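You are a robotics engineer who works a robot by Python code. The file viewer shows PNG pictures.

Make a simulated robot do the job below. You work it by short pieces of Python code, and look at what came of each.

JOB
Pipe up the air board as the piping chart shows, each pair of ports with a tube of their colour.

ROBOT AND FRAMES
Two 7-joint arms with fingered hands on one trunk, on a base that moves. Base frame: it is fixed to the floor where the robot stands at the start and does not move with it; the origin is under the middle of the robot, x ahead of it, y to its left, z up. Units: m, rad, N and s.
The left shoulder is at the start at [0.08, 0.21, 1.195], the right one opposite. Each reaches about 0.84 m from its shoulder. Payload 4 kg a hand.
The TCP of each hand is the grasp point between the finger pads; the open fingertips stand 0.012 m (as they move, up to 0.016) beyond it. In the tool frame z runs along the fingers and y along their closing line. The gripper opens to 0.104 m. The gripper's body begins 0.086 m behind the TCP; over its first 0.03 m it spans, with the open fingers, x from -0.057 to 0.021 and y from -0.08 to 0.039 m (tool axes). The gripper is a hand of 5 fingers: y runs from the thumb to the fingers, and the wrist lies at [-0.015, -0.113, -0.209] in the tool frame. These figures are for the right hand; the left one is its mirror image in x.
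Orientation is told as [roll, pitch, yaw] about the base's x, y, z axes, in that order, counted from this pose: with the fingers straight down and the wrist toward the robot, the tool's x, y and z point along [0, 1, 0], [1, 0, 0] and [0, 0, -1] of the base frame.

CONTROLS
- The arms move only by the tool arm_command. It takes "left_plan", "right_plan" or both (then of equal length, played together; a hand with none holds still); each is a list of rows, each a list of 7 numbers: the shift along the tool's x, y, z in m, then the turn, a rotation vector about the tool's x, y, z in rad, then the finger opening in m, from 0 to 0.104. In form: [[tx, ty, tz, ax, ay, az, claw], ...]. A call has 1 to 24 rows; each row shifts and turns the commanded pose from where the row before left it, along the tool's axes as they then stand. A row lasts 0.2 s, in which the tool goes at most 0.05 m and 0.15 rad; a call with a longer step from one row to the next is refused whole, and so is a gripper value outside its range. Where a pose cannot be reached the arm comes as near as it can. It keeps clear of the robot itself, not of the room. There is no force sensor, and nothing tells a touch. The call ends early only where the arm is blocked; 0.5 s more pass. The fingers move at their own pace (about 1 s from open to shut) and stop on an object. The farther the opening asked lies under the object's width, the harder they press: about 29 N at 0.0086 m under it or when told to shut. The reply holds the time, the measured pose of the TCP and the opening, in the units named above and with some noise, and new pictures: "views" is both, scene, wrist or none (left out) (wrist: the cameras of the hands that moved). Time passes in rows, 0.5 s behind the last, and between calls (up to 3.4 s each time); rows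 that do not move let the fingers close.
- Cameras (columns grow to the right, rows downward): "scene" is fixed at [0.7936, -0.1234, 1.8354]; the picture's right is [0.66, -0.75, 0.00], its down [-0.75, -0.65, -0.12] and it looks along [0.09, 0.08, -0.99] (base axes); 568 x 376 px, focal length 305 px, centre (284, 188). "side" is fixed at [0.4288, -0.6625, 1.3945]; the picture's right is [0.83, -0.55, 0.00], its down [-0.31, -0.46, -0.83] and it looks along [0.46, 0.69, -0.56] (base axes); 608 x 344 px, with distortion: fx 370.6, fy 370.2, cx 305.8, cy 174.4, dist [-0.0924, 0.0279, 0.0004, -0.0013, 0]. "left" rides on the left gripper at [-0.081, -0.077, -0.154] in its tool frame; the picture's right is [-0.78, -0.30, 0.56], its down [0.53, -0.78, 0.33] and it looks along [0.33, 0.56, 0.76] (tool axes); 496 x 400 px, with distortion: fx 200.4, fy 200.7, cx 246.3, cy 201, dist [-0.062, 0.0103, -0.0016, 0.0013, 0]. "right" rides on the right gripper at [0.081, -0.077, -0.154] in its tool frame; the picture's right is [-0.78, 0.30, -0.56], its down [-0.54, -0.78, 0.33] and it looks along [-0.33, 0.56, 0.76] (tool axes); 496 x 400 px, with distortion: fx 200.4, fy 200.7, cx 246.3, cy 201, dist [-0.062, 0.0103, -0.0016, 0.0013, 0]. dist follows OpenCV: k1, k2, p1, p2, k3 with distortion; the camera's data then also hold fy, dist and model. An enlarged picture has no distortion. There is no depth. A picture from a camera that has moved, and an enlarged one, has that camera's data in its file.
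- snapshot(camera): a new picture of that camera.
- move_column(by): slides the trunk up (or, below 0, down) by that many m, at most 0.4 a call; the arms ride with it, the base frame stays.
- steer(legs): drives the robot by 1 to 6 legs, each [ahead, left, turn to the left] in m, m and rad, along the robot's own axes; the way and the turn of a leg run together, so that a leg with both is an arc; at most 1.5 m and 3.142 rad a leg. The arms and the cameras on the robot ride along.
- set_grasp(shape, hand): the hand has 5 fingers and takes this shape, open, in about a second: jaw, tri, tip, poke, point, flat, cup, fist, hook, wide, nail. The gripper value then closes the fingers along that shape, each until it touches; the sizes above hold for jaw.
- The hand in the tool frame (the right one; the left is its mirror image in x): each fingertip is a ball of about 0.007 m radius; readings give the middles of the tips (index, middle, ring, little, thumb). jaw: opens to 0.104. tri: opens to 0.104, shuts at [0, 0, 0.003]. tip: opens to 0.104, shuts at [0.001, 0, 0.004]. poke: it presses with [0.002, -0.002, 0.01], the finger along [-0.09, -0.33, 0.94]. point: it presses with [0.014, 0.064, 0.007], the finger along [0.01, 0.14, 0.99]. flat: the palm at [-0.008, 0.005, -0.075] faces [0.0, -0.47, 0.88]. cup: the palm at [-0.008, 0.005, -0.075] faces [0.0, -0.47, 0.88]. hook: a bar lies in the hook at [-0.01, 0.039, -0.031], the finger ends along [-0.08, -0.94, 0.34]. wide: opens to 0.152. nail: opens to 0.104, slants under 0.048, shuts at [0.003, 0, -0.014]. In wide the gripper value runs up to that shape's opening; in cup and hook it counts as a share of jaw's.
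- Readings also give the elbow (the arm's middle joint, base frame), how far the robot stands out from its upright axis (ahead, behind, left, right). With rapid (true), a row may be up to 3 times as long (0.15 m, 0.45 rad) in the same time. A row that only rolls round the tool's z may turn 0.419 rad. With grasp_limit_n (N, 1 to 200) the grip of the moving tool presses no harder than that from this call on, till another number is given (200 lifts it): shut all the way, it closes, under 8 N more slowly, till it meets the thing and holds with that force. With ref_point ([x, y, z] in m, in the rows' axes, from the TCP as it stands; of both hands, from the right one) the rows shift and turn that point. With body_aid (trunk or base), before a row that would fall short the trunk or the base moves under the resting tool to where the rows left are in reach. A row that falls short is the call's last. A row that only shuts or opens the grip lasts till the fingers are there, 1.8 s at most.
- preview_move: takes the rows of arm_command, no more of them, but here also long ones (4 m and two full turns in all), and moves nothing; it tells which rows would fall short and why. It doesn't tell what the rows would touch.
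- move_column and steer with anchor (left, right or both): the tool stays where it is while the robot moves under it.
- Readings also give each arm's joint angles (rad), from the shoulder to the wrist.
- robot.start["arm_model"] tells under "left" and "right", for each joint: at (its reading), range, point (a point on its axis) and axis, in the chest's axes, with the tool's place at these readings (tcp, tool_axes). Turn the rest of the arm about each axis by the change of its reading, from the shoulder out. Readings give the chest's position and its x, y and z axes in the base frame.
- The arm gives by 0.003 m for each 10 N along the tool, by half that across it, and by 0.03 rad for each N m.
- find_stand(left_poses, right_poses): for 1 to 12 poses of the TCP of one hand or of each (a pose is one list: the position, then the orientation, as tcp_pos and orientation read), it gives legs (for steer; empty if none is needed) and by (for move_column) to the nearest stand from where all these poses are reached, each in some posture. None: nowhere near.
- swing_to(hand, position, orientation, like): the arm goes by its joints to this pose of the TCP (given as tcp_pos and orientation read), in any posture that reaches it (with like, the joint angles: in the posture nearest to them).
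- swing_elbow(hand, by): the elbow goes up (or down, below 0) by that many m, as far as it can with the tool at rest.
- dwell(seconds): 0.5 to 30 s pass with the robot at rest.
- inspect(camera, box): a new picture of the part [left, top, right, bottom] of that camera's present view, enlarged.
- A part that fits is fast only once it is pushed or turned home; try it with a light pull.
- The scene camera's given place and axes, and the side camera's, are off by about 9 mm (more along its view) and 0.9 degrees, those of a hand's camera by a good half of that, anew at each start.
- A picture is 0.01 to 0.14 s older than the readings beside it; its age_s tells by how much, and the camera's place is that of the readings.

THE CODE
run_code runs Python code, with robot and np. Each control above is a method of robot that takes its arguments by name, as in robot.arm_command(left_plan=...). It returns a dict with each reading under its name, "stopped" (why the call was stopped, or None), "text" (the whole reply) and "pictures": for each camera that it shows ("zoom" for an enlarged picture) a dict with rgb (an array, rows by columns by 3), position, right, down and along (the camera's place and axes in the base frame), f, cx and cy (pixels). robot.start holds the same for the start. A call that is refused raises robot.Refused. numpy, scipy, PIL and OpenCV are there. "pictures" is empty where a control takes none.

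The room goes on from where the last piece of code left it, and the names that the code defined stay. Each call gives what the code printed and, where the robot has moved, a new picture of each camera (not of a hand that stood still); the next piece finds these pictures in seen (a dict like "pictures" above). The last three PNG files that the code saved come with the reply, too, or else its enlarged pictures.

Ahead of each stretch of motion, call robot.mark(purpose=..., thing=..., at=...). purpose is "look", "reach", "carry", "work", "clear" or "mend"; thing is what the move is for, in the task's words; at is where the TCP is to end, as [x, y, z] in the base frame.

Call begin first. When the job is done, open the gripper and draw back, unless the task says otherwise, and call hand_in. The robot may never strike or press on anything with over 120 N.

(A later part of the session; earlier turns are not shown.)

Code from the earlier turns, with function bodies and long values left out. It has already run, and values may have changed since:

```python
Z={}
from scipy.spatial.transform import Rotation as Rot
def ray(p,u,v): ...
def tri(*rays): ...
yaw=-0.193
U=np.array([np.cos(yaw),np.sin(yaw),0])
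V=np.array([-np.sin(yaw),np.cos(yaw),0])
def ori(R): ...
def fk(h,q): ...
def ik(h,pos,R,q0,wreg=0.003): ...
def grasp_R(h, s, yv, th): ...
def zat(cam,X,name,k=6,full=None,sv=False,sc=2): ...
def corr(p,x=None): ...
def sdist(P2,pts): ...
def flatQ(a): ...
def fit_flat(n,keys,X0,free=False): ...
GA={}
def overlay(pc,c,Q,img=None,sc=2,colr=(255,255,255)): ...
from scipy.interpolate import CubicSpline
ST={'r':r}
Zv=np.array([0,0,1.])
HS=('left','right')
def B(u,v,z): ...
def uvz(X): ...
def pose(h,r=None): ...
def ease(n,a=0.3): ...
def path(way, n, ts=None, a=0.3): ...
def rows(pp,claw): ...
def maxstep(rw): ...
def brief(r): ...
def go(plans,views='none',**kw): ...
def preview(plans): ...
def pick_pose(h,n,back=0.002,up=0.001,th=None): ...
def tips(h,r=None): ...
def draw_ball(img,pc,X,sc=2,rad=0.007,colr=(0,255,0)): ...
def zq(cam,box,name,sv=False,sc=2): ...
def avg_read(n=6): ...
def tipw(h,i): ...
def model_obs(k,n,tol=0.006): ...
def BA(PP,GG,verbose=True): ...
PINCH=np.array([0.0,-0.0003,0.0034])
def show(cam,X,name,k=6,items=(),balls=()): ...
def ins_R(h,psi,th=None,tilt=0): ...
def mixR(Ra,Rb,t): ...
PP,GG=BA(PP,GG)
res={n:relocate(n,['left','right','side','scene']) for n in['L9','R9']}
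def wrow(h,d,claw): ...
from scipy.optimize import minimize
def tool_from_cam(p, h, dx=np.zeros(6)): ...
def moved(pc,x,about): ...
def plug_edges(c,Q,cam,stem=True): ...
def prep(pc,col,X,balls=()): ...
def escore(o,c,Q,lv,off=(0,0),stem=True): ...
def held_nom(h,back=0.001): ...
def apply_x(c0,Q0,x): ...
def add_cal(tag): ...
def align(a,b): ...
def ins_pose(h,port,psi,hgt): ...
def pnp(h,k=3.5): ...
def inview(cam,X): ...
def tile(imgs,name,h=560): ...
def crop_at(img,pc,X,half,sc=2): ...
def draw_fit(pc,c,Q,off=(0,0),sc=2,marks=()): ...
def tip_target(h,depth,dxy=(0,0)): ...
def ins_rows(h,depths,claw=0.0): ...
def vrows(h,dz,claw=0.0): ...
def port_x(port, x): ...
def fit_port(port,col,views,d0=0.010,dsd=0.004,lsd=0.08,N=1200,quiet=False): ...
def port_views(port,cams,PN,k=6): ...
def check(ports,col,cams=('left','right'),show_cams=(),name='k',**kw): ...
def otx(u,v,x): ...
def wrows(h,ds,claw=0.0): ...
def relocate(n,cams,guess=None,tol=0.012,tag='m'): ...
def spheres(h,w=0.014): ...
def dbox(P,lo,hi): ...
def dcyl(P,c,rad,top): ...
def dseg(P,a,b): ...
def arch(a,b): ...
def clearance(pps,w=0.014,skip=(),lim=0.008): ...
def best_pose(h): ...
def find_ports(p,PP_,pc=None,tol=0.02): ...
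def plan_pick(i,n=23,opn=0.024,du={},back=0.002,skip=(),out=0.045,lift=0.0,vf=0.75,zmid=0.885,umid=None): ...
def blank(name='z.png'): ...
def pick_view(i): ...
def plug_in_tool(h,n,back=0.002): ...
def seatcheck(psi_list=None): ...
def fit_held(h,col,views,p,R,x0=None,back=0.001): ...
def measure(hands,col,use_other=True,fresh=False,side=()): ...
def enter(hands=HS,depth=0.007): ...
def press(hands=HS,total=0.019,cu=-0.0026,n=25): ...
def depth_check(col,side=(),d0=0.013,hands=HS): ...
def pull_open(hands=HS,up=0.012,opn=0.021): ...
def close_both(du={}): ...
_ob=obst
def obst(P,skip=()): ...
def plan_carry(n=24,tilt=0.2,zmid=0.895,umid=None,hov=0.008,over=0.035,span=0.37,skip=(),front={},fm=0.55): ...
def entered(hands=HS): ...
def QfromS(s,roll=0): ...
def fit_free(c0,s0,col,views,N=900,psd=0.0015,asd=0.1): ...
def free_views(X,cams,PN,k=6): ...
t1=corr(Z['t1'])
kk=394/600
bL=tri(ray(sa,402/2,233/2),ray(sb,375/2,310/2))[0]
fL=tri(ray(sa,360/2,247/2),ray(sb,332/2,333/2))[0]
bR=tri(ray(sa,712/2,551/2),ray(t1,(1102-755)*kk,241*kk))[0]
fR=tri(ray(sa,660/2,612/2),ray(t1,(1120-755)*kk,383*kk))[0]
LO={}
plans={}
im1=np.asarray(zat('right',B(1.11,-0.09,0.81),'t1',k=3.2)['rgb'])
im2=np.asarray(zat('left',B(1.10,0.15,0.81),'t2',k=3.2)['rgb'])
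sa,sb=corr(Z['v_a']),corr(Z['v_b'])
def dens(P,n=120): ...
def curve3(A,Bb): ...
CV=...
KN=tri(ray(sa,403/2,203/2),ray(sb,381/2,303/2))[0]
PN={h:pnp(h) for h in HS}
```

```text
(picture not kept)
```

```python
CURVES=[CV['A'],CV['C']]
def obst(P,skip=()):
    o=_ob(P,skip);o['lasts']=np.minimum(dbox(P,(0.88,-0.6,0.7),(1.13,-0.175,0.803)),dbox(P,(1.13,-0.6,0.7),(1.24,-0.18,0.835)))
    for v in(0.232,0.164,0.096): o['knob%.2f'%v]=dcyl(P,(1.1214,v),0.012,0.8175)
    for k in [k for k in o if k.startswith('archA') or k.startswith('archC')]:
        if k in('archAGUN','archCGUN'): del o[k]
    for i,C in enumerate(CURVES): o['tube%d'%i]=np.linalg.norm(P[:,None]-C[None],axis=2).min(1)-0.002
    return o
def gpose(h,c,Q,th,rho,ax,ysign):
    s=Q[:,0];e=np.cross(Zv,s);e/=np.linalg.norm(e);e*=ysign
    y=Rot.from_rotvec(s*rho).as_matrix()@e;R=grasp_R(h,s,y,th);return c+ax*s-R@PINCH,R
def mind(h,p,R,w):
    nm,C,rad=spheres(h,w);P=np.array([uvz(x) for x in p+C@R.T]);o=obst(P)
    rig=min((float((d-rad).min()),n,nm[(d-rad).argmin()]) for n,d in o.items() if not n.startswith('tube'))
    tub=min((float((d-rad).min()),n,nm[(d-rad).argmin()]) for n,d in o.items() if n.startswith('tube'))
    return (round(rig[0],4),)+rig[1:],(round(tub[0],4),)+tub[1:]
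C0=np.array(ST['r']['chest position']);CA=np.array(ST['r']['chest axes']).T
def reach(h,p,R):
    q,e,mg=ik(h,CA.T@(p-C0),CA.T@R,np.array(ST['r'][h+'_joint angles']));return round(float(e),4),round(float(mg),2)
c,Q=LO['left'];print('left vertex dir vs horizontal: roll',np.degrees(np.arctan2(np.cross(QfromS(Q[:,0])[:,1],Q[:,1])@Q[:,0],QfromS(Q[:,0])[:,1]@Q[:,1])))
for th_ in(42,55,70):
    for rho in(-40,-25,-10,10,23,35):
        for ax in(-0.005,0.0,0.005):
            p,R=gpose('left',c,Q,np.radians(th_),np.radians(rho),ax,-1);m=mind('left',p,R,0.020)
            if m[0][0]>-0.001: print('L',th_,rho,ax,'y',uvz(R[:,1]).round(2),m,reach('left',p,R))
c,Q=LO['right']
for th_ in(105,115,125):
    for rho in(-32,-15,0,15,28):
        for ax in(-0.004,0.0):
            p,R=gpose('right',c,Q,np.radians(th_),np.radians(rho),ax,1);m=mind('right',p,R,0.021)
            if m[0][0]>-0.001: print('R',th_,rho,ax,'y',uvz(R[:,1]).round(2),m,reach('right',p,R))
```

```text
left vertex dir vs horizontal: roll -6.043906213052617
L 42 -40 -0.005 y [-0.01  0.89  0.46] ((0.0029, 'blkB', 'tt'), (0.0015, 'tube1', 'tmcp')) (0.0988, 0.02)
L 42 -40 0.0 y [-0.01  0.89  0.46] ((-0.0006, 'blkB', 'tt'), (-0.0009, 'tube1', 'tb')) (0.0974, 0.02)
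L 42 -25 -0.005 y [0.19 0.93 0.3 ] ((0.0, 'knob0.16', 'it'), (-0.0049, 'tube1', 'tmcp')) (0.072, 0.02)
L 42 -25 0.0 y [0.19 0.93 0.3 ] ((0.0008, 'knob0.16', 'it'), (-0.0043, 'tube1', 'tmcp')) (0.0704, 0.02)
L 42 -10 0.005 y [0.38 0.91 0.12] ((0.0009, 'knob0.16', 'it'), (0.0059, 'tube1', 'tmcp')) (0.046, 0.02)
L 55 -40 -0.005 y [-0.01  0.89  0.46] ((0.0028, 'blkB', 'tt'), (-0.0092, 'tube1', 'tmcp')) (0.0763, 0.02)
L 55 -40 0.0 y [-0.01  0.89  0.46] ((-0.0006, 'blkB', 'tt'), (-0.0079, 'tube1', 'tmcp')) (0.0749, 0.02)
L 55 -25 -0.005 y [0.19 0.93 0.3 ] ((-0.0, 'knob0.16', 'it'), (-0.0029, 'tube1', 'tmcp')) (0.0463, 0.02)
L 55 -25 0.0 y [0.19 0.93 0.3 ] ((0.0007, 'knob0.16', 'it'), (0.0003, 'tube1', 'tmcp')) (0.0448, 0.02)
L 55 -10 0.005 y [0.38 0.91 0.12] ((0.0008, 'knob0.16', 'it'), (0.0146, 'tube1', 'tmcp')) (0.0179, 0.02)
L 70 -40 -0.005 y [-0.01  0.89  0.46] ((0.0005, 'CGUN', 'tmcp'), (-0.0026, 'tube1', 'tmcp')) (0.0547, 0.02)
L 70 -40 0.0 y [-0.01  0.89  0.46] ((-0.0007, 'blkB', 'tt'), (0.0023, 'tube1', 'tmcp')) (0.0535, 0.02)
L 70 -25 -0.005 y [0.19 0.93 0.3 ] ((-0.0001, 'knob0.16', 'it'), (0.0072, 'tube1', 'tmcp')) (0.0211, 0.02)
L 70 -25 0.0 y [0.19 0.93 0.3 ] ((0.0006, 'knob0.16', 'it'), (0.0102, 'tube1', 'tmcp')) (0.0198, 0.02)
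L 70 -10 0.005 y [0.38 0.91 0.12] ((0.0006, 'knob0.16', 'it'), (0.0247, 'tube0', 'mpp')) (0.0002, 0.33)
R 105 -15 -0.004 y [ 0.06 -0.97 -0.25] ((0.0026, 'wall', 'cam'), (0.0161, 'tube0', 'tmcp')) (0.0251, 0.02)
R 105 -15 0.0 y [ 0.06 -0.97 -0.25] ((0.0022, 'blkGUN', 'it'), (0.0139, 'tube0', 'tmcp')) (0.0224, 0.02)
R 105 0 -0.004 y [ 0.13 -0.99 -0.  ] ((0.0026, 'blkGUN', 'tt'), (-0.0015, 'tube0', 'tb')) (0.024, 0.02)
R 105 0 0.0 y [ 0.13 -0.99 -0.  ] ((-0.0002, 'blkGUN', 'tt'), (-0.0014, 'tube0', 'tb')) (0.0213, 0.02)
R 105 15 -0.004 y [ 0.19 -0.95  0.25] ((0.0007, 'blkGUN', 'tt'), (-0.0131, 'tube0', 'tb')) (0.0266, 0.02)
R 105 28 -0.004 y [ 0.24 -0.86  0.45] ((-0.0001, 'blkGUN', 'tt'), (-0.0126, 'tube0', 'palm')) (0.0318, 0.02)
R 115 -32 -0.004 y [-0.03 -0.86 -0.51] ((0.0035, 'blkGUN', 'idip'), (0.028, 'tube0', 'tmcp')) (0.0077, 0.02)
R 115 -32 0.0 y [-0.03 -0.86 -0.51] ((0.0003, 'blkGUN', 'idip'), (0.0273, 'tube0', 'tmcp')) (0.005, 0.02)
R 115 -15 -0.004 y [ 0.06 -0.97 -0.25] ((0.0057, 'blkGUN', 'tt'), (0.0112, 'tube0', 'tmcp')) (0.0024, 0.02)
R 115 -15 0.0 y [ 0.06 -0.97 -0.25] ((0.0023, 'blkGUN', 'it'), (0.01, 'tube0', 'tmcp')) (0.0006, 0.06)
R 115 0 -0.004 y [ 0.13 -0.99 -0.  ] ((0.0025, 'blkGUN', 'tt'), (-0.0016, 'tube0', 'tb')) (0.0017, 0.02)
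R 115 0 0.0 y [ 0.13 -0.99 -0.  ] ((-0.0003, 'blkGUN', 'tt'), (0.0004, 'tube0', 'tmcp')) (0.0006, 0.09)
R 115 15 -0.004 y [ 0.19 -0.95  0.25] ((0.0006, 'blkGUN', 'tt'), (-0.0069, 'tube0', 'tb')) (0.005, 0.02)
R 115 28 -0.004 y [ 0.24 -0.86  0.45] ((-0.0005, 'GUN2', 'tm'), (-0.0157, 'tube1', 'tb')) (0.0107, 0.02)
R 125 -32 -0.004 y [-0.03 -0.86 -0.51] ((0.0013, 'blkGUN', 'idip'), (0.0247, 'tube0', 'tmcp')) (0.0002, 0.4)
R 125 -15 -0.004 y [ 0.06 -0.97 -0.25] ((0.0056, 'blkGUN', 'tt'), (0.0091, 'tube0', 'tmcp')) (0.0002, 0.47)
R 125 -15 0.0 y [ 0.06 -0.97 -0.25] ((0.0024, 'blkGUN', 'it'), (0.0093, 'tube0', 'tmcp')) (0.0002, 0.51)
R 125 0 -0.004 y [ 0.13 -0.99 -0.  ] ((0.0024, 'blkGUN', 'tt'), (0.0029, 'tube0', 'tmcp')) (0.0003, 0.47)
R 125 0 0.0 y [ 0.13 -0.99 -0.  ] ((-0.0004, 'blkGUN', 'tt'), (0.0032, 'tube0', 'tmcp')) (0.0002, 0.51)
at 76 s; pictures: none, as the robot has not moved
```

```python
def armpts(h,p,R,q0=None):
    q,e,mg=ik(h,CA.T@(p-C0),CA.T@R,np.array(ST['r'][h+'_joint angles']) if q0 is None else q0);pts=fk(h,q)[2]
    el,wr=C0+CA@pts[3],C0+CA@pts[5];nm,C,rad=spheres(h,0.02)
    return np.r_[p+C@R.T,el+np.linspace(0,1,8)[:,None]*(wr-el)],np.r_[rad,[0.045]*8],e,q
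def hh(a,b): return float((np.linalg.norm(a[0][:,None]-b[0][None],axis=2)-a[1][:,None]-b[1][None]).min())
Lc=[];Rc=[]
c,Q=LO['left']
for th_ in(75,85,95):
    for rho in(-36,-28,-20,-10):
        for ax in(-0.005,-0.002,0.001,0.004):
            p,R=gpose('left',c,Q,np.radians(th_),np.radians(rho),ax,-1);m=mind('left',p,R,0.020)
            if m[0][0]>0.0002:
                a=armpts('left',p,R)
                if a[2]<0.001: Lc.append(((th_,rho,ax),m,a))
c,Q=LO['right']
for th_ in(120,125,130):
    for rho in(-40,-32,-22,-12):
        p,R=gpose('right',c,Q,np.radians(th_),np.radians(rho),-0.003,1);m=mind('right',p,R,0.021)
        if m[0][0]>0.0002:
            a=armpts('right',p,R)
            if a[2]<0.001: Rc.append(((th_,rho),m,a))
print([(x[0],x[1][0][0],x[1][1][0]) for x in Rc])
for l in Lc: print(l[0],l[1],[round(hh(l[2],x[2]),3) for x in Rc])
```

```text
[((120, -32), 0.0015, 0.0261), ((120, -22), 0.0046, 0.016), ((120, -12), 0.0043, 0.007), ((125, -32), 0.0004, 0.0247), ((125, -22), 0.0036, 0.015), ((125, -12), 0.0043, 0.0069), ((130, -22), 0.0026, 0.0147), ((130, -12), 0.0043, 0.0078)]
at 76 s; pictures: none, as the robot has not moved
```

```python
c,Q=LO['left']
C0s=C0.copy()
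for th_ in(45,60,75,90,105):
    for rho,ax in[(-36,-0.004),(-28,-0.002),(-20,0.002),(-10,0.005)]:
        p,R=gpose('left',c,Q,np.radians(th_),np.radians(rho),ax,-1);m=mind('left',p,R,0.020);o=[]
        for dz,du in[(0,0),(-0.07,0),(0,0.05),(-0.05,0.05)]:
            C0=C0s+dz*Zv+du*U;o.append(reach('left',p,R)[0])
        C0=C0s;a=armpts('left',p,R)
        print(th_,rho,ax,m,o,'hh',[round(hh(a,x[2]),3) for x in Rc if x[0] in[(120,-32),(125,-22),(125,-12)]])
```

```text
45 -36 -0.004 ((0.0028, 'blkB', 'tt'), (-0.0034, 'tube1', 'tmcp')) [0.0854, 0.0729, 0.0605, 0.0508] hh [-0.026, -0.055, -0.075]
45 -28 -0.002 ((0.0009, 'knob0.16', 'it'), (-0.0058, 'tube1', 'tmcp')) [0.0701, 0.0581, 0.0447, 0.0354] hh [-0.009, -0.041, -0.06]
45 -20 0.002 ((0.0008, 'knob0.16', 'it'), (-0.0008, 'tube1', 'tmcp')) [0.0553, 0.0436, 0.0293, 0.0203] hh [0.004, -0.036, -0.067]
45 -10 0.005 ((0.0009, 'knob0.16', 'it'), (0.0076, 'tube1', 'tmcp')) [0.0394, 0.0283, 0.0125, 0.0039] hh [0.027, -0.015, -0.049]
60 -36 -0.004 ((0.0028, 'blkB', 'tt'), (-0.0082, 'tube1', 'tmcp')) [0.0596, 0.045, 0.0354, 0.0242] hh [0.009, -0.023, -0.042]
60 -28 -0.002 ((0.0008, 'knob0.16', 'it'), (-0.0005, 'tube1', 'tmcp')) [0.0424, 0.0284, 0.0176, 0.0068] hh [0.019, -0.018, -0.04]
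60 -20 0.002 ((0.0006, 'knob0.16', 'it'), (0.0085, 'tube1', 'tmcp')) [0.0258, 0.0123, 0.0007, 0.0002] hh [0.029, -0.009, -0.039]
60 -10 0.005 ((0.0007, 'knob0.16', 'it'), (0.0186, 'tube1', 'tmcp')) [0.0077, 0.0003, 0.0002, 0.0001] hh [0.052, 0.015, -0.016]
75 -36 -0.004 ((0.0028, 'blkB', 'tt'), (0.0042, 'tube1', 'tmcp')) [0.0391, 0.0218, 0.0159, 0.0027] hh [0.04, 0.014, -0.009]
75 -28 -0.002 ((0.0008, 'knob0.16', 'it'), (0.0105, 'tube1', 'tmcp')) [0.0202, 0.0034, 0.0004, 0.0002] hh [0.049, 0.011, -0.01]
75 -20 0.002 ((0.0005, 'knob0.16', 'it'), (0.0192, 'tube1', 'tmcp')) [0.0016, 0.0002, 0.0002, 0.0001] hh [0.058, 0.019, -0.007]
75 -10 0.005 ((0.0006, 'knob0.16', 'it'), (0.0236, 'tube0', 'mpp')) [0.0002, 0.0001, 0.0001, 0.0001] hh [0.08, 0.042, 0.014]
90 -36 -0.004 ((0.0027, 'blkB', 'tt'), (0.0141, 'tube1', 'tm')) [0.0263, 0.0055, 0.0042, 0.0003] hh [0.061, 0.028, 0.004]
90 -28 -0.002 ((0.0007, 'knob0.16', 'it'), (0.0198, 'tube1', 'tm')) [0.0061, 0.0002, 0.0002, 0.0001] hh [0.078, 0.038, 0.008]
90 -20 0.002 ((0.0004, 'knob0.16', 'it'), (0.0272, 'tube1', 'tm')) [0.0003, 0.0001, 0.0001, 0.0001] hh [0.091, 0.05, 0.017]
90 -10 0.005 ((0.0005, 'knob0.16', 'it'), (0.0239, 'tube0', 'mpp')) [0.0001, 0.0001, 0.0001, 0.0001] hh [0.112, 0.071, 0.037]
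105 -36 -0.004 ((-0.0069, 'blkB', 'ldip'), (0.0208, 'tube1', 'tm')) [0.0272, 0.0006, 0.0108, 0.0003] hh [0.099, 0.066, 0.043]
105 -28 -0.002 ((-0.0059, 'blkB', 'lpip'), (0.0258, 'tube1', 'tm')) [0.0102, 0.0002, 0.0002, 0.0002] hh [0.103, 0.067, 0.041]
105 -20 0.002 ((-0.008, 'blkB', 'lpip'), (0.0299, 'tube0', 'ipip')) [0.0003, 0.0002, 0.0002, 0.0001] hh [0.116, 0.077, 0.05]
105 -10 0.005 ((-0.0043, 'blkB', 'lpip'), (0.0247, 'tube0', 'ipip')) [0.0002, 0.0001, 0.0001, 0.0001] hh [0.137, 0.098, 0.07]
at 76 s; pictures: none, as the robot has not moved
```

```python
GP={'left':(92,-22,0.001,-1),'right':(123,-25,-0.003,1)}
def gp(h): a=GP[h];return gpose(h,*LO[h],np.radians(a[0]),np.radians(a[1]),a[2],a[3])
pps={};plans={}
for h in HS:
    p,R=gp(h);p0,R0=best_pose(h);print(h,uvz(p),mind(h,p,R,0.021),reach(h,p,R))
    pps[h]=path([(p0,R0),(p-0.04*R[:,2]+0.008*Zv,mixR(R0,R,0.9)),(p-0.012*R[:,2],R)],14,ts=[0,0.72,1]);plans[h]=rows(pps[h],0.022);print(maxstep(plans[h]))
clearance(pps,0.022);preview(plans);blank()
```

```text
left pnp 4 ports; shift [-1.5  0.3  0.1] rot [ 0.6 -0.   0.3] rms mm 0.05
left [1.097  0.1571 0.8171] ((0.0004, 'knob0.16', 'it'), (0.0259, 'tube1', 'tm')) (0.0003, 0.31)
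(np.float64(0.010754572951639396), np.float64(0.06202856619858032))
right pnp 8 ports; shift [-0.2 -0.5 -0.4] rot [ 0.  -0.   0.8] rms mm 0.05
right [ 1.1176 -0.0846  0.8071] ((0.003, 'blkGUN', 'idip'), (0.0182, 'tube0', 'tmcp')) (0.0002, 0.38)
(np.float64(0.011236177521448017), np.float64(0.17235566334507893))
 clear left {}
 clear right {'blkGUN': (0.0033, 'it', 14)}
 hand-hand 0.072 14
every row is in reach
left fingertips at the last pose, as now bent (base frame): [[1.11, -0.038, 0.827], [1.057, -0.046, 0.847], [1.041, -0.041, 0.839], [1.03, -0.035, 0.836], [1.092, -0.073, 0.816]]
right fingertips at the last pose, as now bent (base frame): [[1.074, -0.319, 0.806], [1.053, -0.313, 0.858], [1.035, -0.307, 0.862], [1.022, -0.305, 0.865], [1.081, -0.282, 0.823]]
at 76 s; pictures: scene, side, z.png
```

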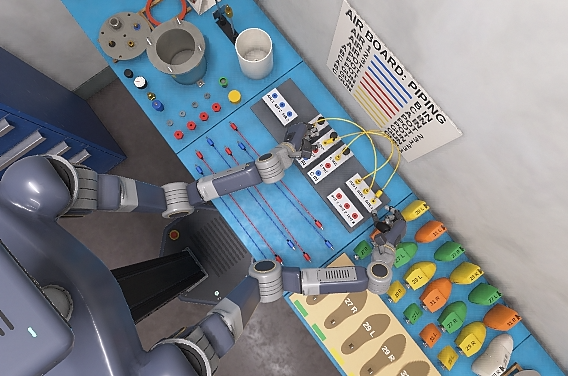

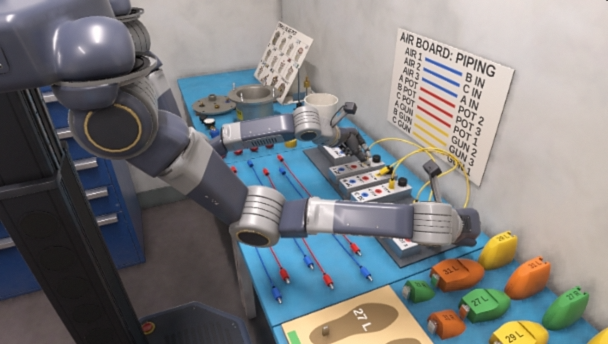

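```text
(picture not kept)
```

```python
for h in HS:
    p,R=gp(h);p0,R0=pps[h][0]
    pps[h]=path([(p0,R0),(p-0.04*R[:,2]+0.008*Zv,mixR(R0,R,0.88)),(p-0.012*R[:,2],R)],16,ts=[0,0.72,1],a=0.2);plans[h]=rows(pps[h],0.022);print(maxstep(plans[h]))
robot.mark(purpose='mend',thing='yellow tube, B GUN to GUN 3',at=gp('right')[0].tolist())
r=go(plans,grasp_limit_n=8)
def cam_pose(h,PN):
    x,about,full=PN[h];p,R=tool_from_cam(full,h);Rx=Rot.from_rotvec(x[3:]).as_matrix();return about+Rx@(p-about)+x[:3],Rx@R
PN={h:pnp(h) for h in HS}
for h,cams in[('left',('left','right')),('right',('right','scene'))]:
    c,Q=LO[h];vs=free_views(c,cams,PN);p,R=cam_pose(h,PN)
    print(h,'target in tool axes mm',(R.T@(gp(h)[0]-p)*1e3).round(1))
    tile([crop_at(draw_fit(v,c,Q,sc=3),v,c,0.035,3) for v in vs+free_views(c,('side',),PN)],f'd_{h}.png',450)
blank()
```

```text
(np.float64(0.010065871142942561), np.float64(0.05036214154621671))
(np.float64(0.010513683887551915), np.float64(0.13993875476482692))
t 79.6 stopped None chest [0.4317, 0.0672, 1.1936]
  left uvz [1.088  0.1566 0.8252] ori [-0.838, -0.272, 1.129] w 0.0226 tips [-0.0013, 0.0181, 0.0033] [-0.0004, -0.0189, 0.0035] elb [0.65 0.23 0.98]
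  right uvz [ 1.1142 -0.09    0.8173] ori [0.284, 0.416, -1.751] w 0.0218 tips [-0.0003, 0.0178, 0.0041] [-0.0004, -0.0191, 0.0031] elb [ 0.74 -0.02  1.04]
["left joints allow a turn about the tool's z of: [6.283, -0.698]", "right joints allow a turn about the tool's z of: [0.175, -2.443]"]
left pnp 3 ports; shift [-1.4  0.6  0.4] rot [ 0.3  0.  -1.3] rms mm 0.04
right pnp 2 ports; shift [-1.6 -1.3 -0. ] rot [-0.1  0.   0.4] rms mm 0.05
left target in tool axes mm [-0.3 -0.9 11.8]
right target in tool axes mm [-0.9 -1.9 12.3]
at 80 s; pictures: scene, right, left, side, d_left.png, d_right.png, z.png
```

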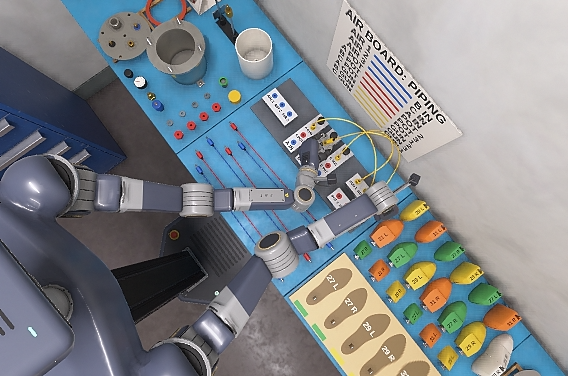

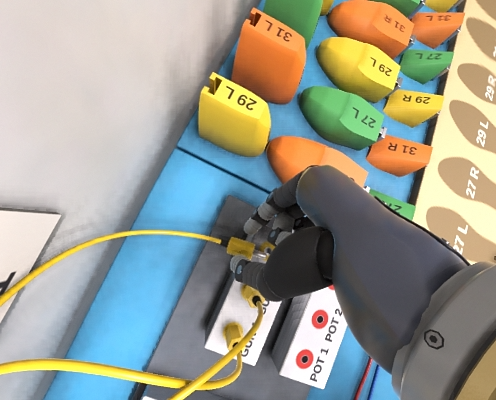

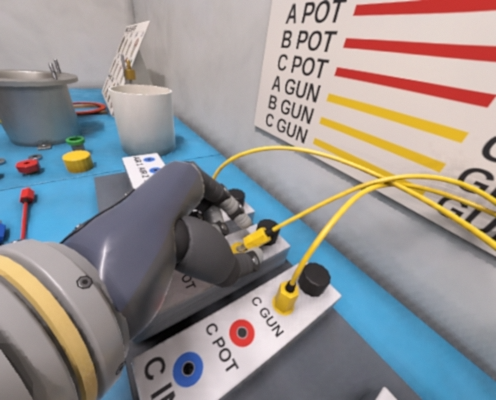

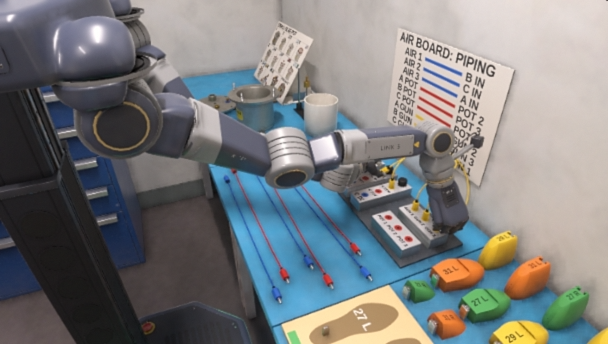

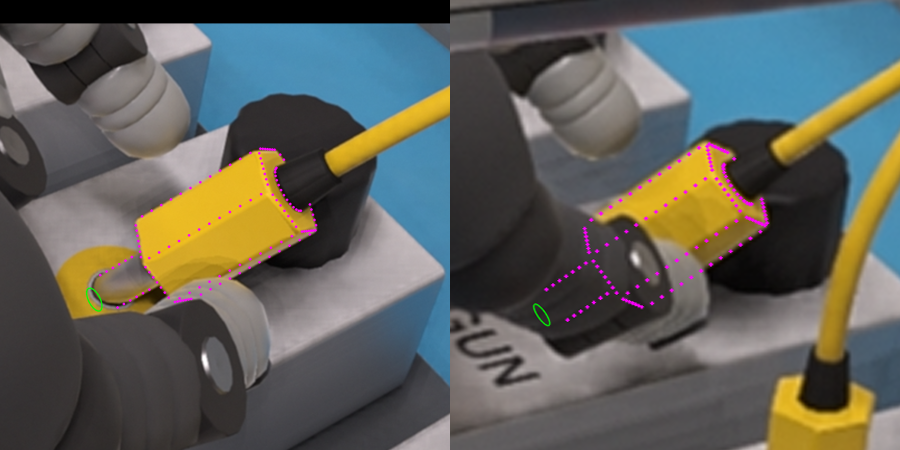

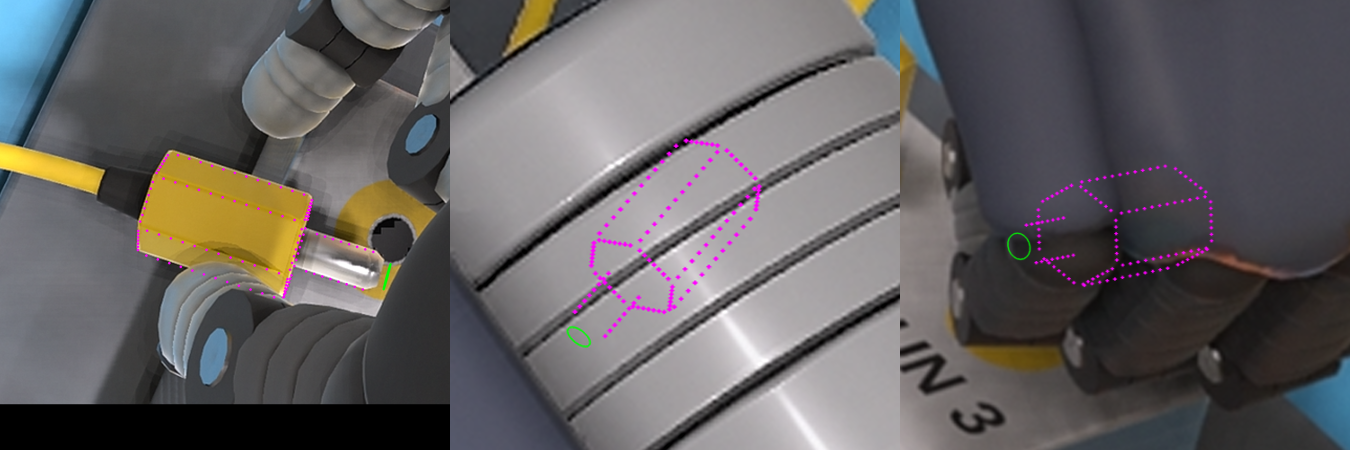

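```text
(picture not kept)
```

```python
plans={}
for h in HS:
    p,R=cam_pose(h,PN);d=R.T@(gp(h)[0]-p)+np.array([0,-0.0007 if h=='left' else 0,0.0004])
    plans[h]=[[d[0],d[1],d[2]*0.3,0,0,0,0.022],[0,0,d[2]*0.45,0,0,0,0.022],[0,0,d[2]*0.25,0,0,0,0.022],[0]*6+[0.022],[0]*6+[0.0],[0]*6+[0.0]]
    plans[h]=[[float(v) for v in x] for x in plans[h]]
r=go(plans,grasp_limit_n=8)
PN={h:pnp(h) for h in HS};INH={}
for h in HS:
    c,Q=LO[h];vs=free_views(c,(h,),PN);p,R=cam_pose(h,PN);c2,Q2=fit_free(c,Q[:,0],'y',vs,N=500,psd=0.001,asd=0.05);INH[h]=(R.T@(c2-p),R.T@Q2)
    print(h,'in hand',INH[h][0],INH[h][1][:,0])
    tile([crop_at(draw_fit(v,c2,Q2,sc=3),v,c,0.035,3) for v in vs+free_views(c,('side',),PN)],f'd_{h}.png',450)
blank()
```

```text
t 82.0 stopped None chest [0.4312, 0.0677, 1.1936]
  left uvz [1.0963 0.1571 0.8164] ori [-0.836, -0.271, 1.135] w 0.0102 tips [-0.0011, 0.0119, 0.0046] [-0.0006, -0.0127, 0.0029] elb [0.66 0.23 0.99]
  right uvz [ 1.1168 -0.0833  0.8069] ori [0.284, 0.417, -1.759] w 0.0112 tips [0.0012, 0.01, 0.0046] [0.0, -0.0139, 0.002] elb [ 0.74 -0.02  1.04]
["left joints allow a turn about the tool's z of: [4.887, -0.349]", "right joints allow a turn about the tool's z of: [0.175, -2.269]"]
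left pnp 4 ports; shift [-0.8  0.6  0.6] rot [ 0.5  0.  -1.8] rms mm 0.03
right pnp 2 ports; shift [-0.8 -0.3  0.1] rot [0.  0.1 0.3] rms mm 0.05
centre [1.0994 0.1568 0.8152] stem dir [-0.5684  0.3989 -0.7196] tip [1.0847 0.1672 0.7965] roll 6 score [63, 63] offs [0.1 0.1]
left in hand [-0.0014 -0.0004  0.0035] [0.9984 0.0488 0.0269]
centre [ 1.1161 -0.0822  0.806 ] stem dir [-0.9824 -0.1443  0.1189] tip [ 1.0905 -0.0859  0.8091] roll 7 score [81, 72] offs [0. 0.]
right in hand [-0.0014 -0.0011  0.0011] [-0.8971  0.0813 -0.4343]
at 82 s; pictures: scene, right, left, side, d_left.png, d_right.png, z.png
```

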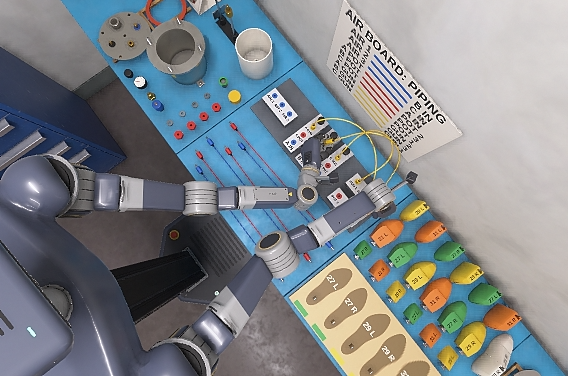

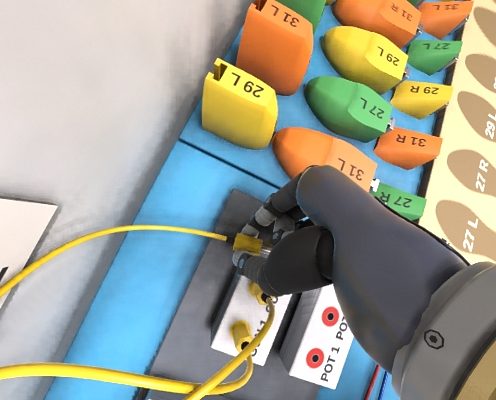

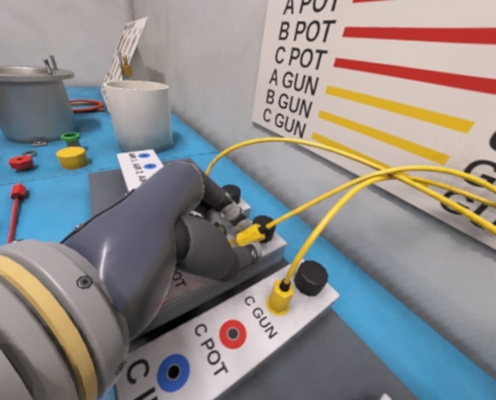

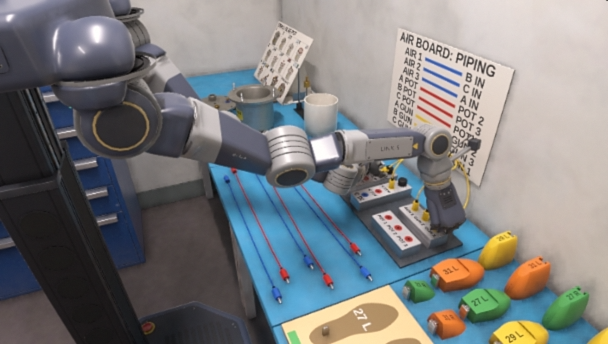

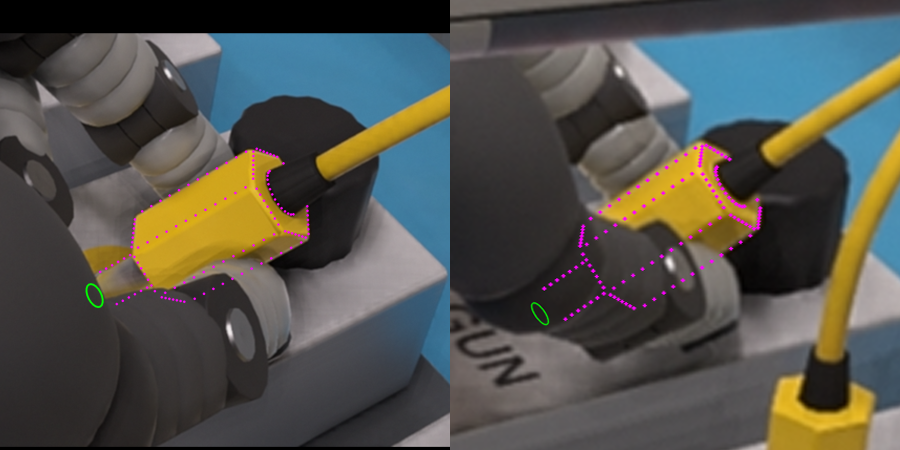

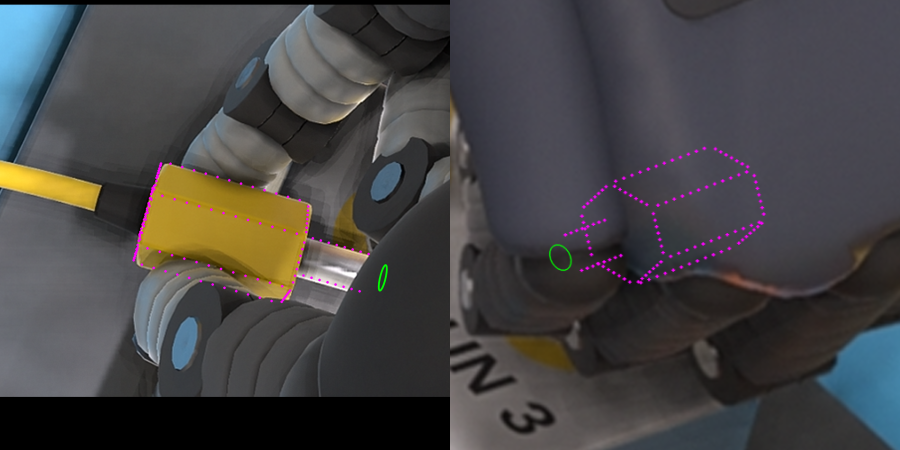

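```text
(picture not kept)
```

```python
X=B(1.18,0.095,0.897)
i1=np.asarray(zat('left',X,'t1',k=3.5)['rgb']).astype('uint8');i2=np.asarray(zat('scene',X+0.02*U-0.02*V,'t2',k=6)['rgb']).astype('uint8')
tile([i1],'a.png',800);tile([i2],'b.png',750)
i3=np.asarray(zat('left',B(1.225,0.02,0.9),'t3',k=3.5)['rgb']).astype('uint8');tile([i3],'c.png',700)
```

```text
at 82 s; pictures: a.png, b.png, c.png
```

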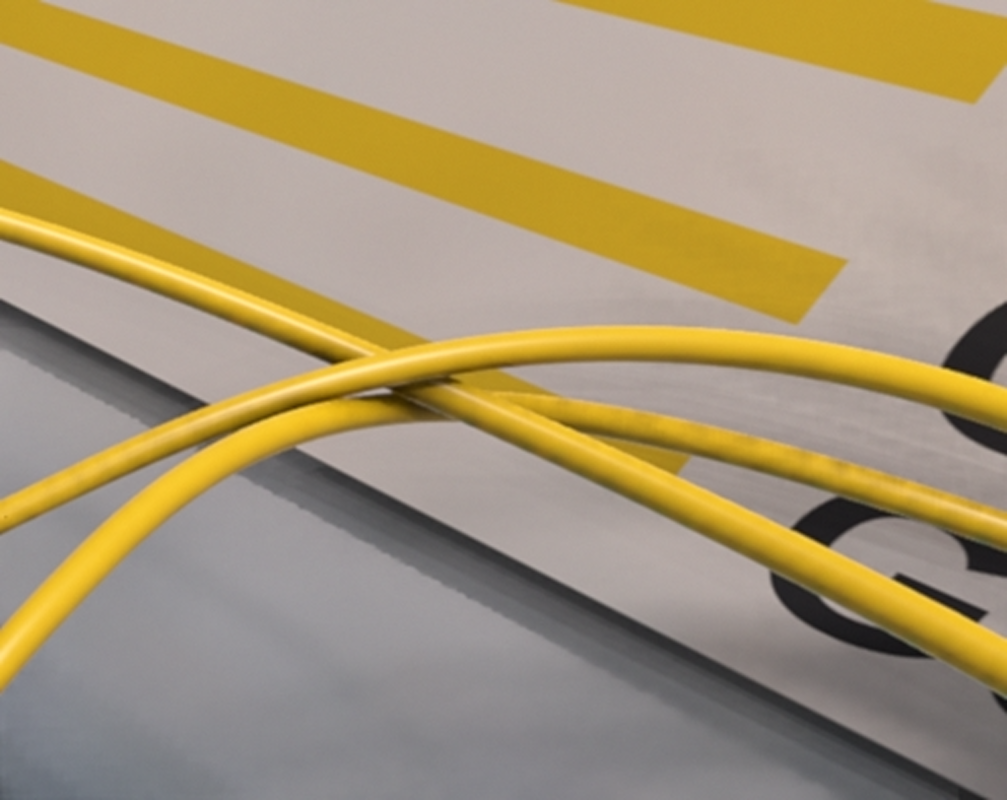

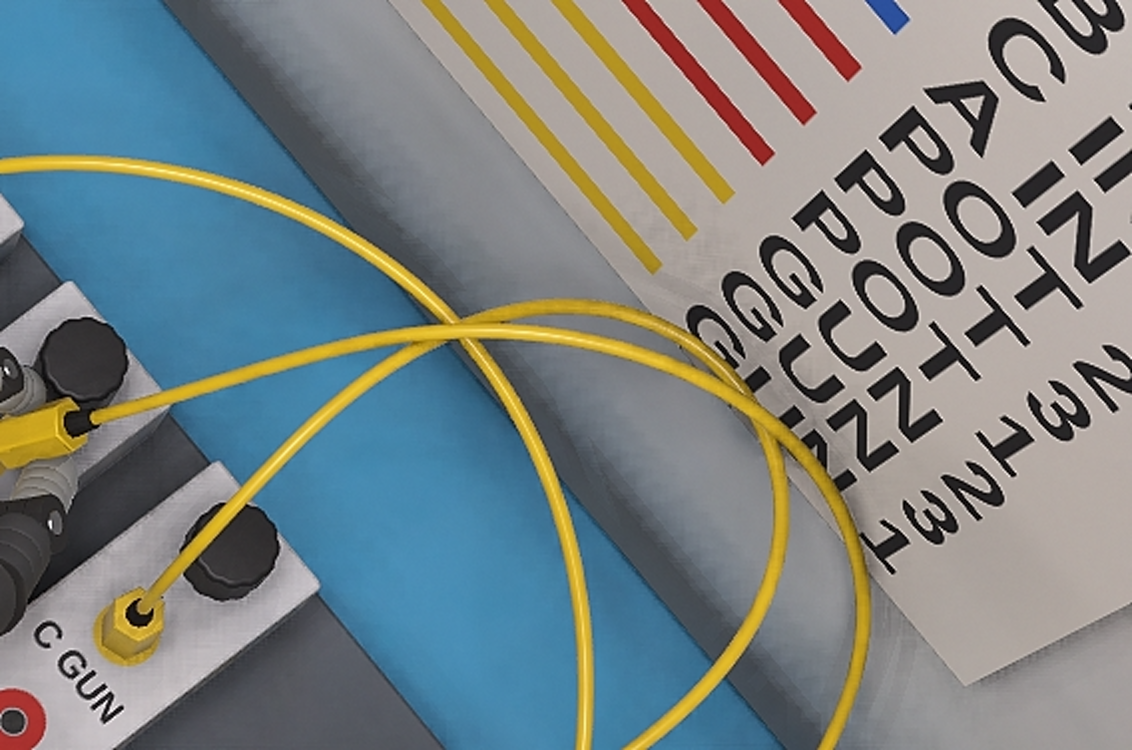

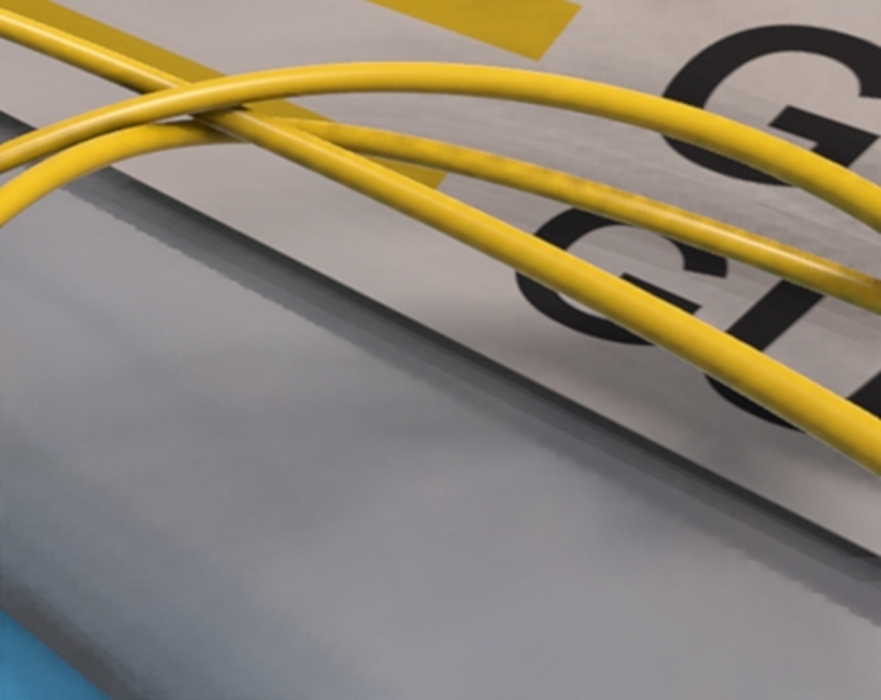

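```python
def place_pose(h,X):
    c,Q=INH[h];sg=1 if h=='left' else -1;s=Q[:,0];y=np.array([0,1.,0]);y=y-s*(y@s);y/=np.linalg.norm(y)
    R=np.stack([sg*V,U,np.cross(sg*V,U)],1)@np.stack([s,y,np.cross(s,y)],1).T
    return X-R@c,R
PLC={'left':B(0.926,0.352,0.7695),'right':B(0.926,-0.096,0.7695)}
pps={};plans={}
for h in HS:
    p,R=place_pose(h,PLC[h]);p0,R0=cam_pose(h,PN);sg=1 if h=='left' else -1
    a=p0+0.03*Zv+(0.003*U-0.002*V if h=='left' else 0*U)
    m1=B(1.05,0.215 if h=='left' else -0.092,0.93);m2=B(0.95,0.325 if h=='left' else -0.092,0.90)
    pps[h]=path([(p0,R0),(a,R0),(m1,mixR(R0,R,0.35)),(m2,mixR(R0,R,0.88)),(p+0.035*Zv,R),(p,R)],24,ts=[0,0.1,0.36,0.68,0.87,1],a=0.14)
    plans[h]=rows(pps[h],0.0);print(h,maxstep(plans[h]),uvz(p),ori(R))
clearance(pps,0.014,lim=0.01);print([round(hh(armpts('left',*a),armpts('right',*b)),3) for a,b in list(zip(pps['left'],pps['right']))[::3]])
preview(plans);blank()
```

```text
left (np.float64(0.028522430947216786), np.float64(0.12610857479819623)) [0.9264 0.3533 0.7731] [ 0.0269  0.     -0.1442]
right (np.float64(0.028364858800225656), np.float64(0.13289637665044485)) [ 0.9272 -0.0953  0.7711] [ 0.4509  0.     -0.2744]
 clear left {'blkB': (0.0022, 'tt', 0), 'knob0.16': (0.0007, 'it', 1)}
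 clear right {'blkGUN': (0.0031, 'idip', 0), 'lasts': (0.0021, 'lpp', 24)}
 hand-hand 0.06 3
[0.06, 0.054, 0.047, 0.128, 0.193, 0.246, 0.284, 0.298, 0.298]
every row is in reach
left fingertips at the last pose, as now bent (base frame): [[0.991, 0.164, 0.768], [0.977, 0.174, 0.825], [0.975, 0.191, 0.834], [0.976, 0.202, 0.84], [0.966, 0.167, 0.769]]
right fingertips at the last pose, as now bent (base frame): [[0.902, -0.272, 0.767], [0.88, -0.301, 0.814], [0.872, -0.317, 0.815], [0.867, -0.329, 0.815], [0.878, -0.267, 0.769]]
at 82 s; pictures: scene, side, z.png
```

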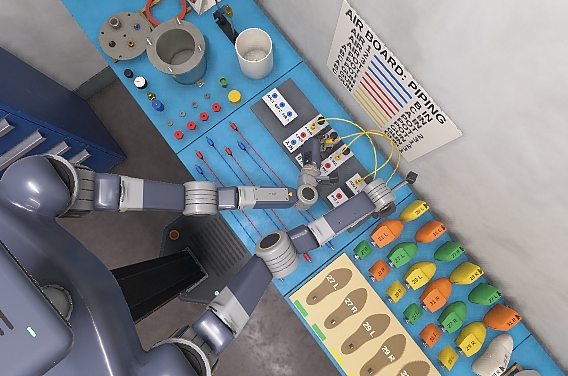

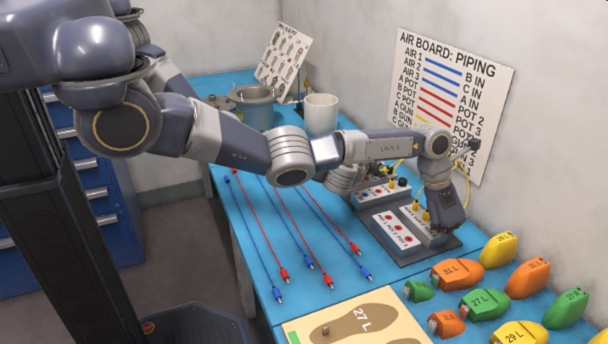

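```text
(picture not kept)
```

```python
robot.mark(purpose='mend',thing='yellow tube, B GUN to GUN 3',at=pps['right'][-1][0].tolist())
r=go(plans)
CMD={h:pps[h][-1] for h in HS}
ims=[]
for h in HS:
    pc=corr(zat(h,PLC[h],'tmp',k=5));ims.append(np.asarray(pc['rgb']).astype('uint8'))
tile(ims,'a.png',500);show('side',PLC['right'],'b',5);blank()
```

```text
t 88.0 stopped None chest [0.4318, 0.0684, 1.1939]
  left uvz [0.9283 0.3513 0.7729] ori [0.026, -0.005, -0.143] w 0.0075 tips [-0.0008, 0.0111, 0.0046] [-0.0021, -0.0145, 0.0027] elb [0.52 0.34 0.89]
  right uvz [ 0.9272 -0.0956  0.7723] ori [0.451, 0.001, -0.274] w 0.0084 tips [0.0017, 0.011, 0.0047] [0.0009, -0.0133, 0.0029] elb [ 0.55 -0.04  0.9 ]
["left joints allow a turn about the tool's z of: [3.142, -2.967]", "right joints allow a turn about the tool's z of: [2.967, -1.92]"]
at 88 s; pictures: scene, right, left, side, a.png, b.png, z.png
```

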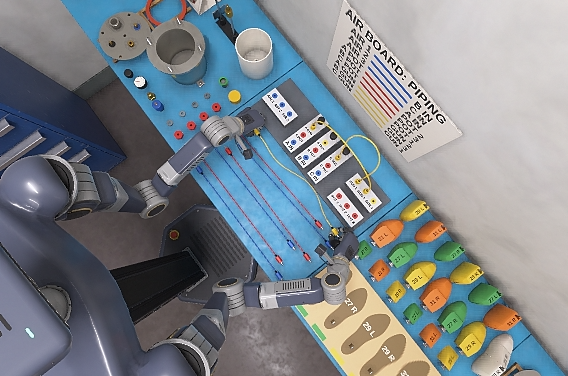

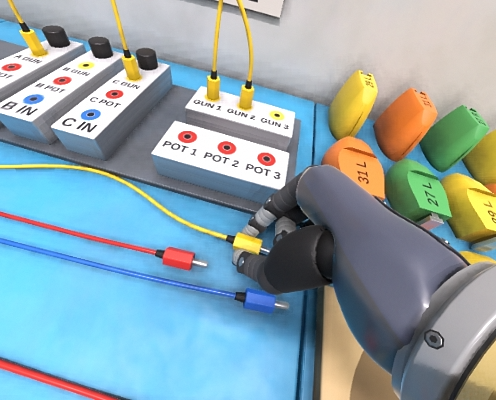

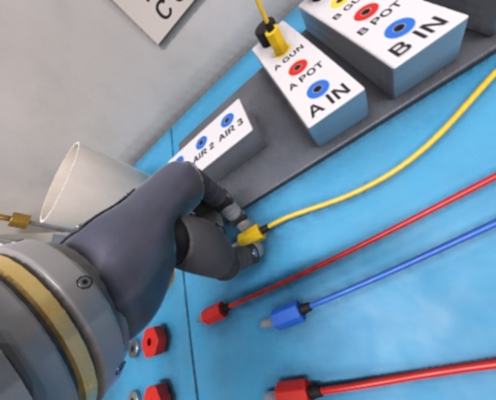

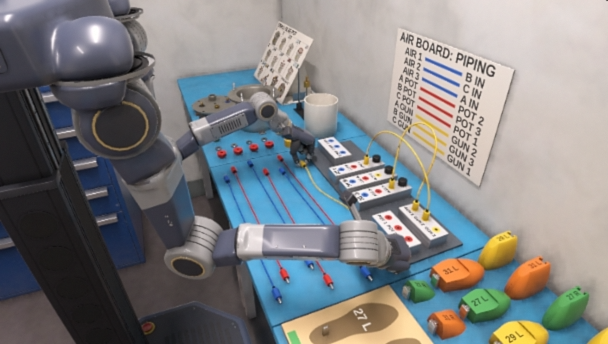

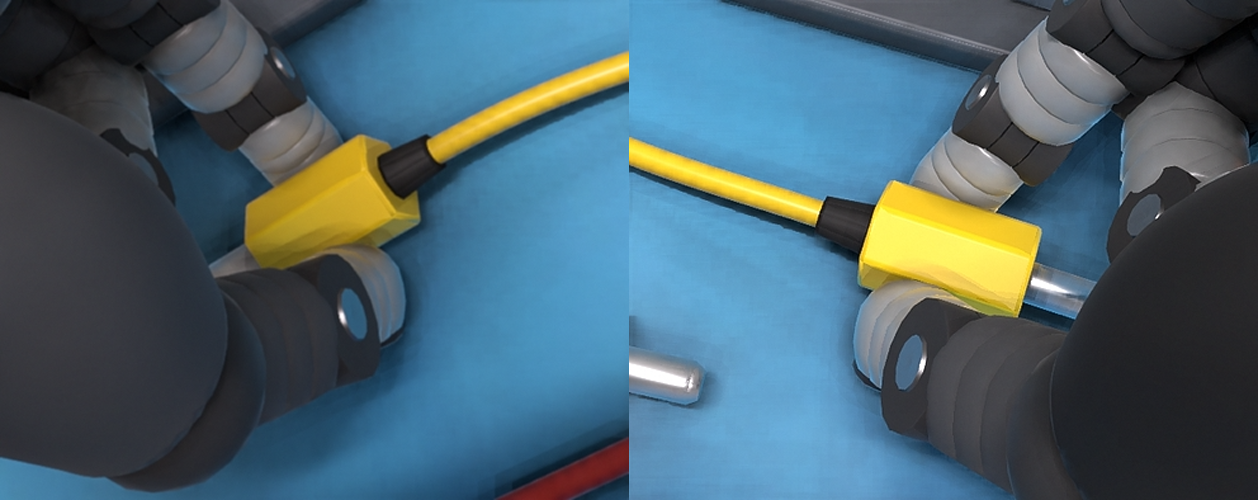

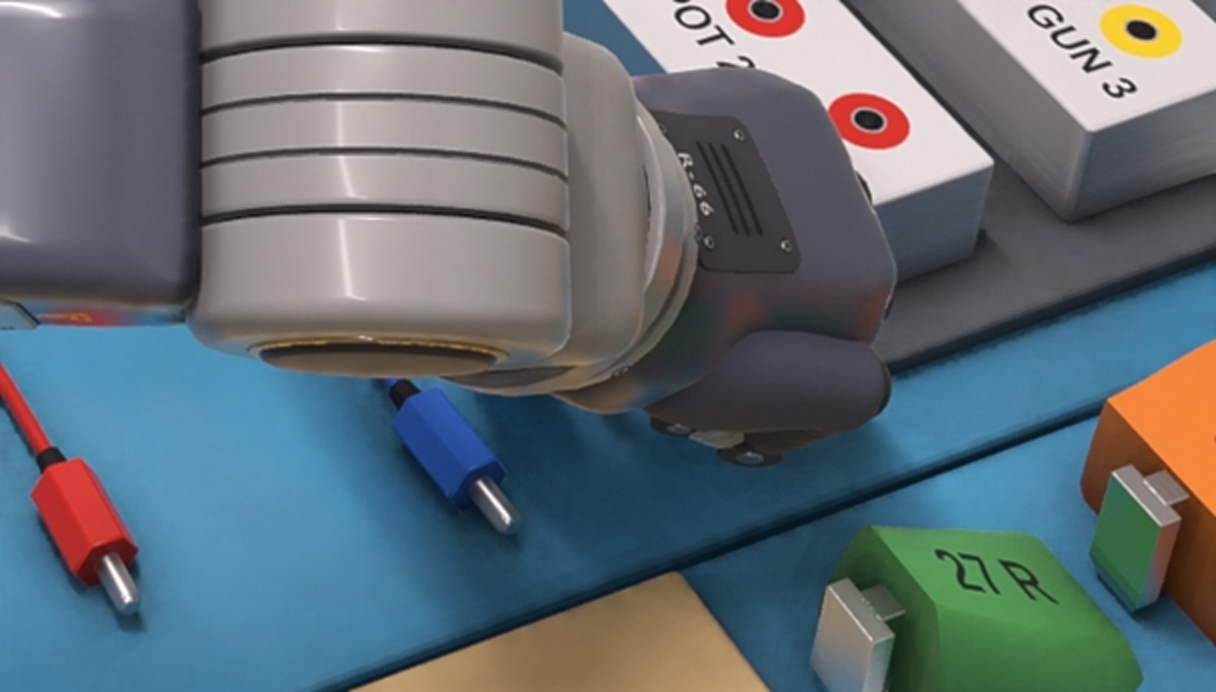

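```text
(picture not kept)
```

```python
for h in HS: GG[h[0].upper()+'3']=PLC[h]*[1,1,0]+[0,0,GG['L1'][2]];GA[h[0].upper()+'3']=yaw+(np.pi/2 if h=='left' else -np.pi/2)
CURVES=[arch('AGUN','GUN2'),arch('CGUN','GUN1')]
pps={};plans={}
for h in HS:
    p,R=pick_pose(h,h[0].upper()+'3',back=0.002,up=0.022);p0,R0=CMD[h]
    pps[h]=path([(p0,R0),(p0+0.012*Zv,mixR(R0,R,0.12)),(p,R)],13,ts=[0,0.2,1],a=0.2);plans[h]=[[0]*6+[0.027]]+rows(pps[h],0.027);print(maxstep(plans[h]))
clearance(pps,0.027)
r=go(plans)
res={n:relocate(n,[h,'side'] if h=='right' else [h],tol=0.02) for n,h in[('L3','left'),('R3','right')]}
tile([overlay(res[n][2][0][0],res[n][0],flatQ(res[n][1])) for n in res],'a.png',560);blank()
```

```text
(np.float64(0.0051606296537829435), np.float64(0.1001416113871448))
(np.float64(0.005075629081328524), np.float64(0.15671604313492865))
 clear left {}
 clear right {'lasts': (0.0021, 'lpp', 0)}
 hand-hand 0.034 13
Traceback (most recent call last):
  File "code70", line 9, in <module>
    r=go(plans)
  File "code14", line 36, in go
    r=robot.arm_command(**{h+'_plan':p for h,p in plans.items()},views=views,**kw);ST['r']=r;brief(r)
Refused: row 12 steps farther than a row can; nothing moved
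at 88 s; pictures: scene, side
```

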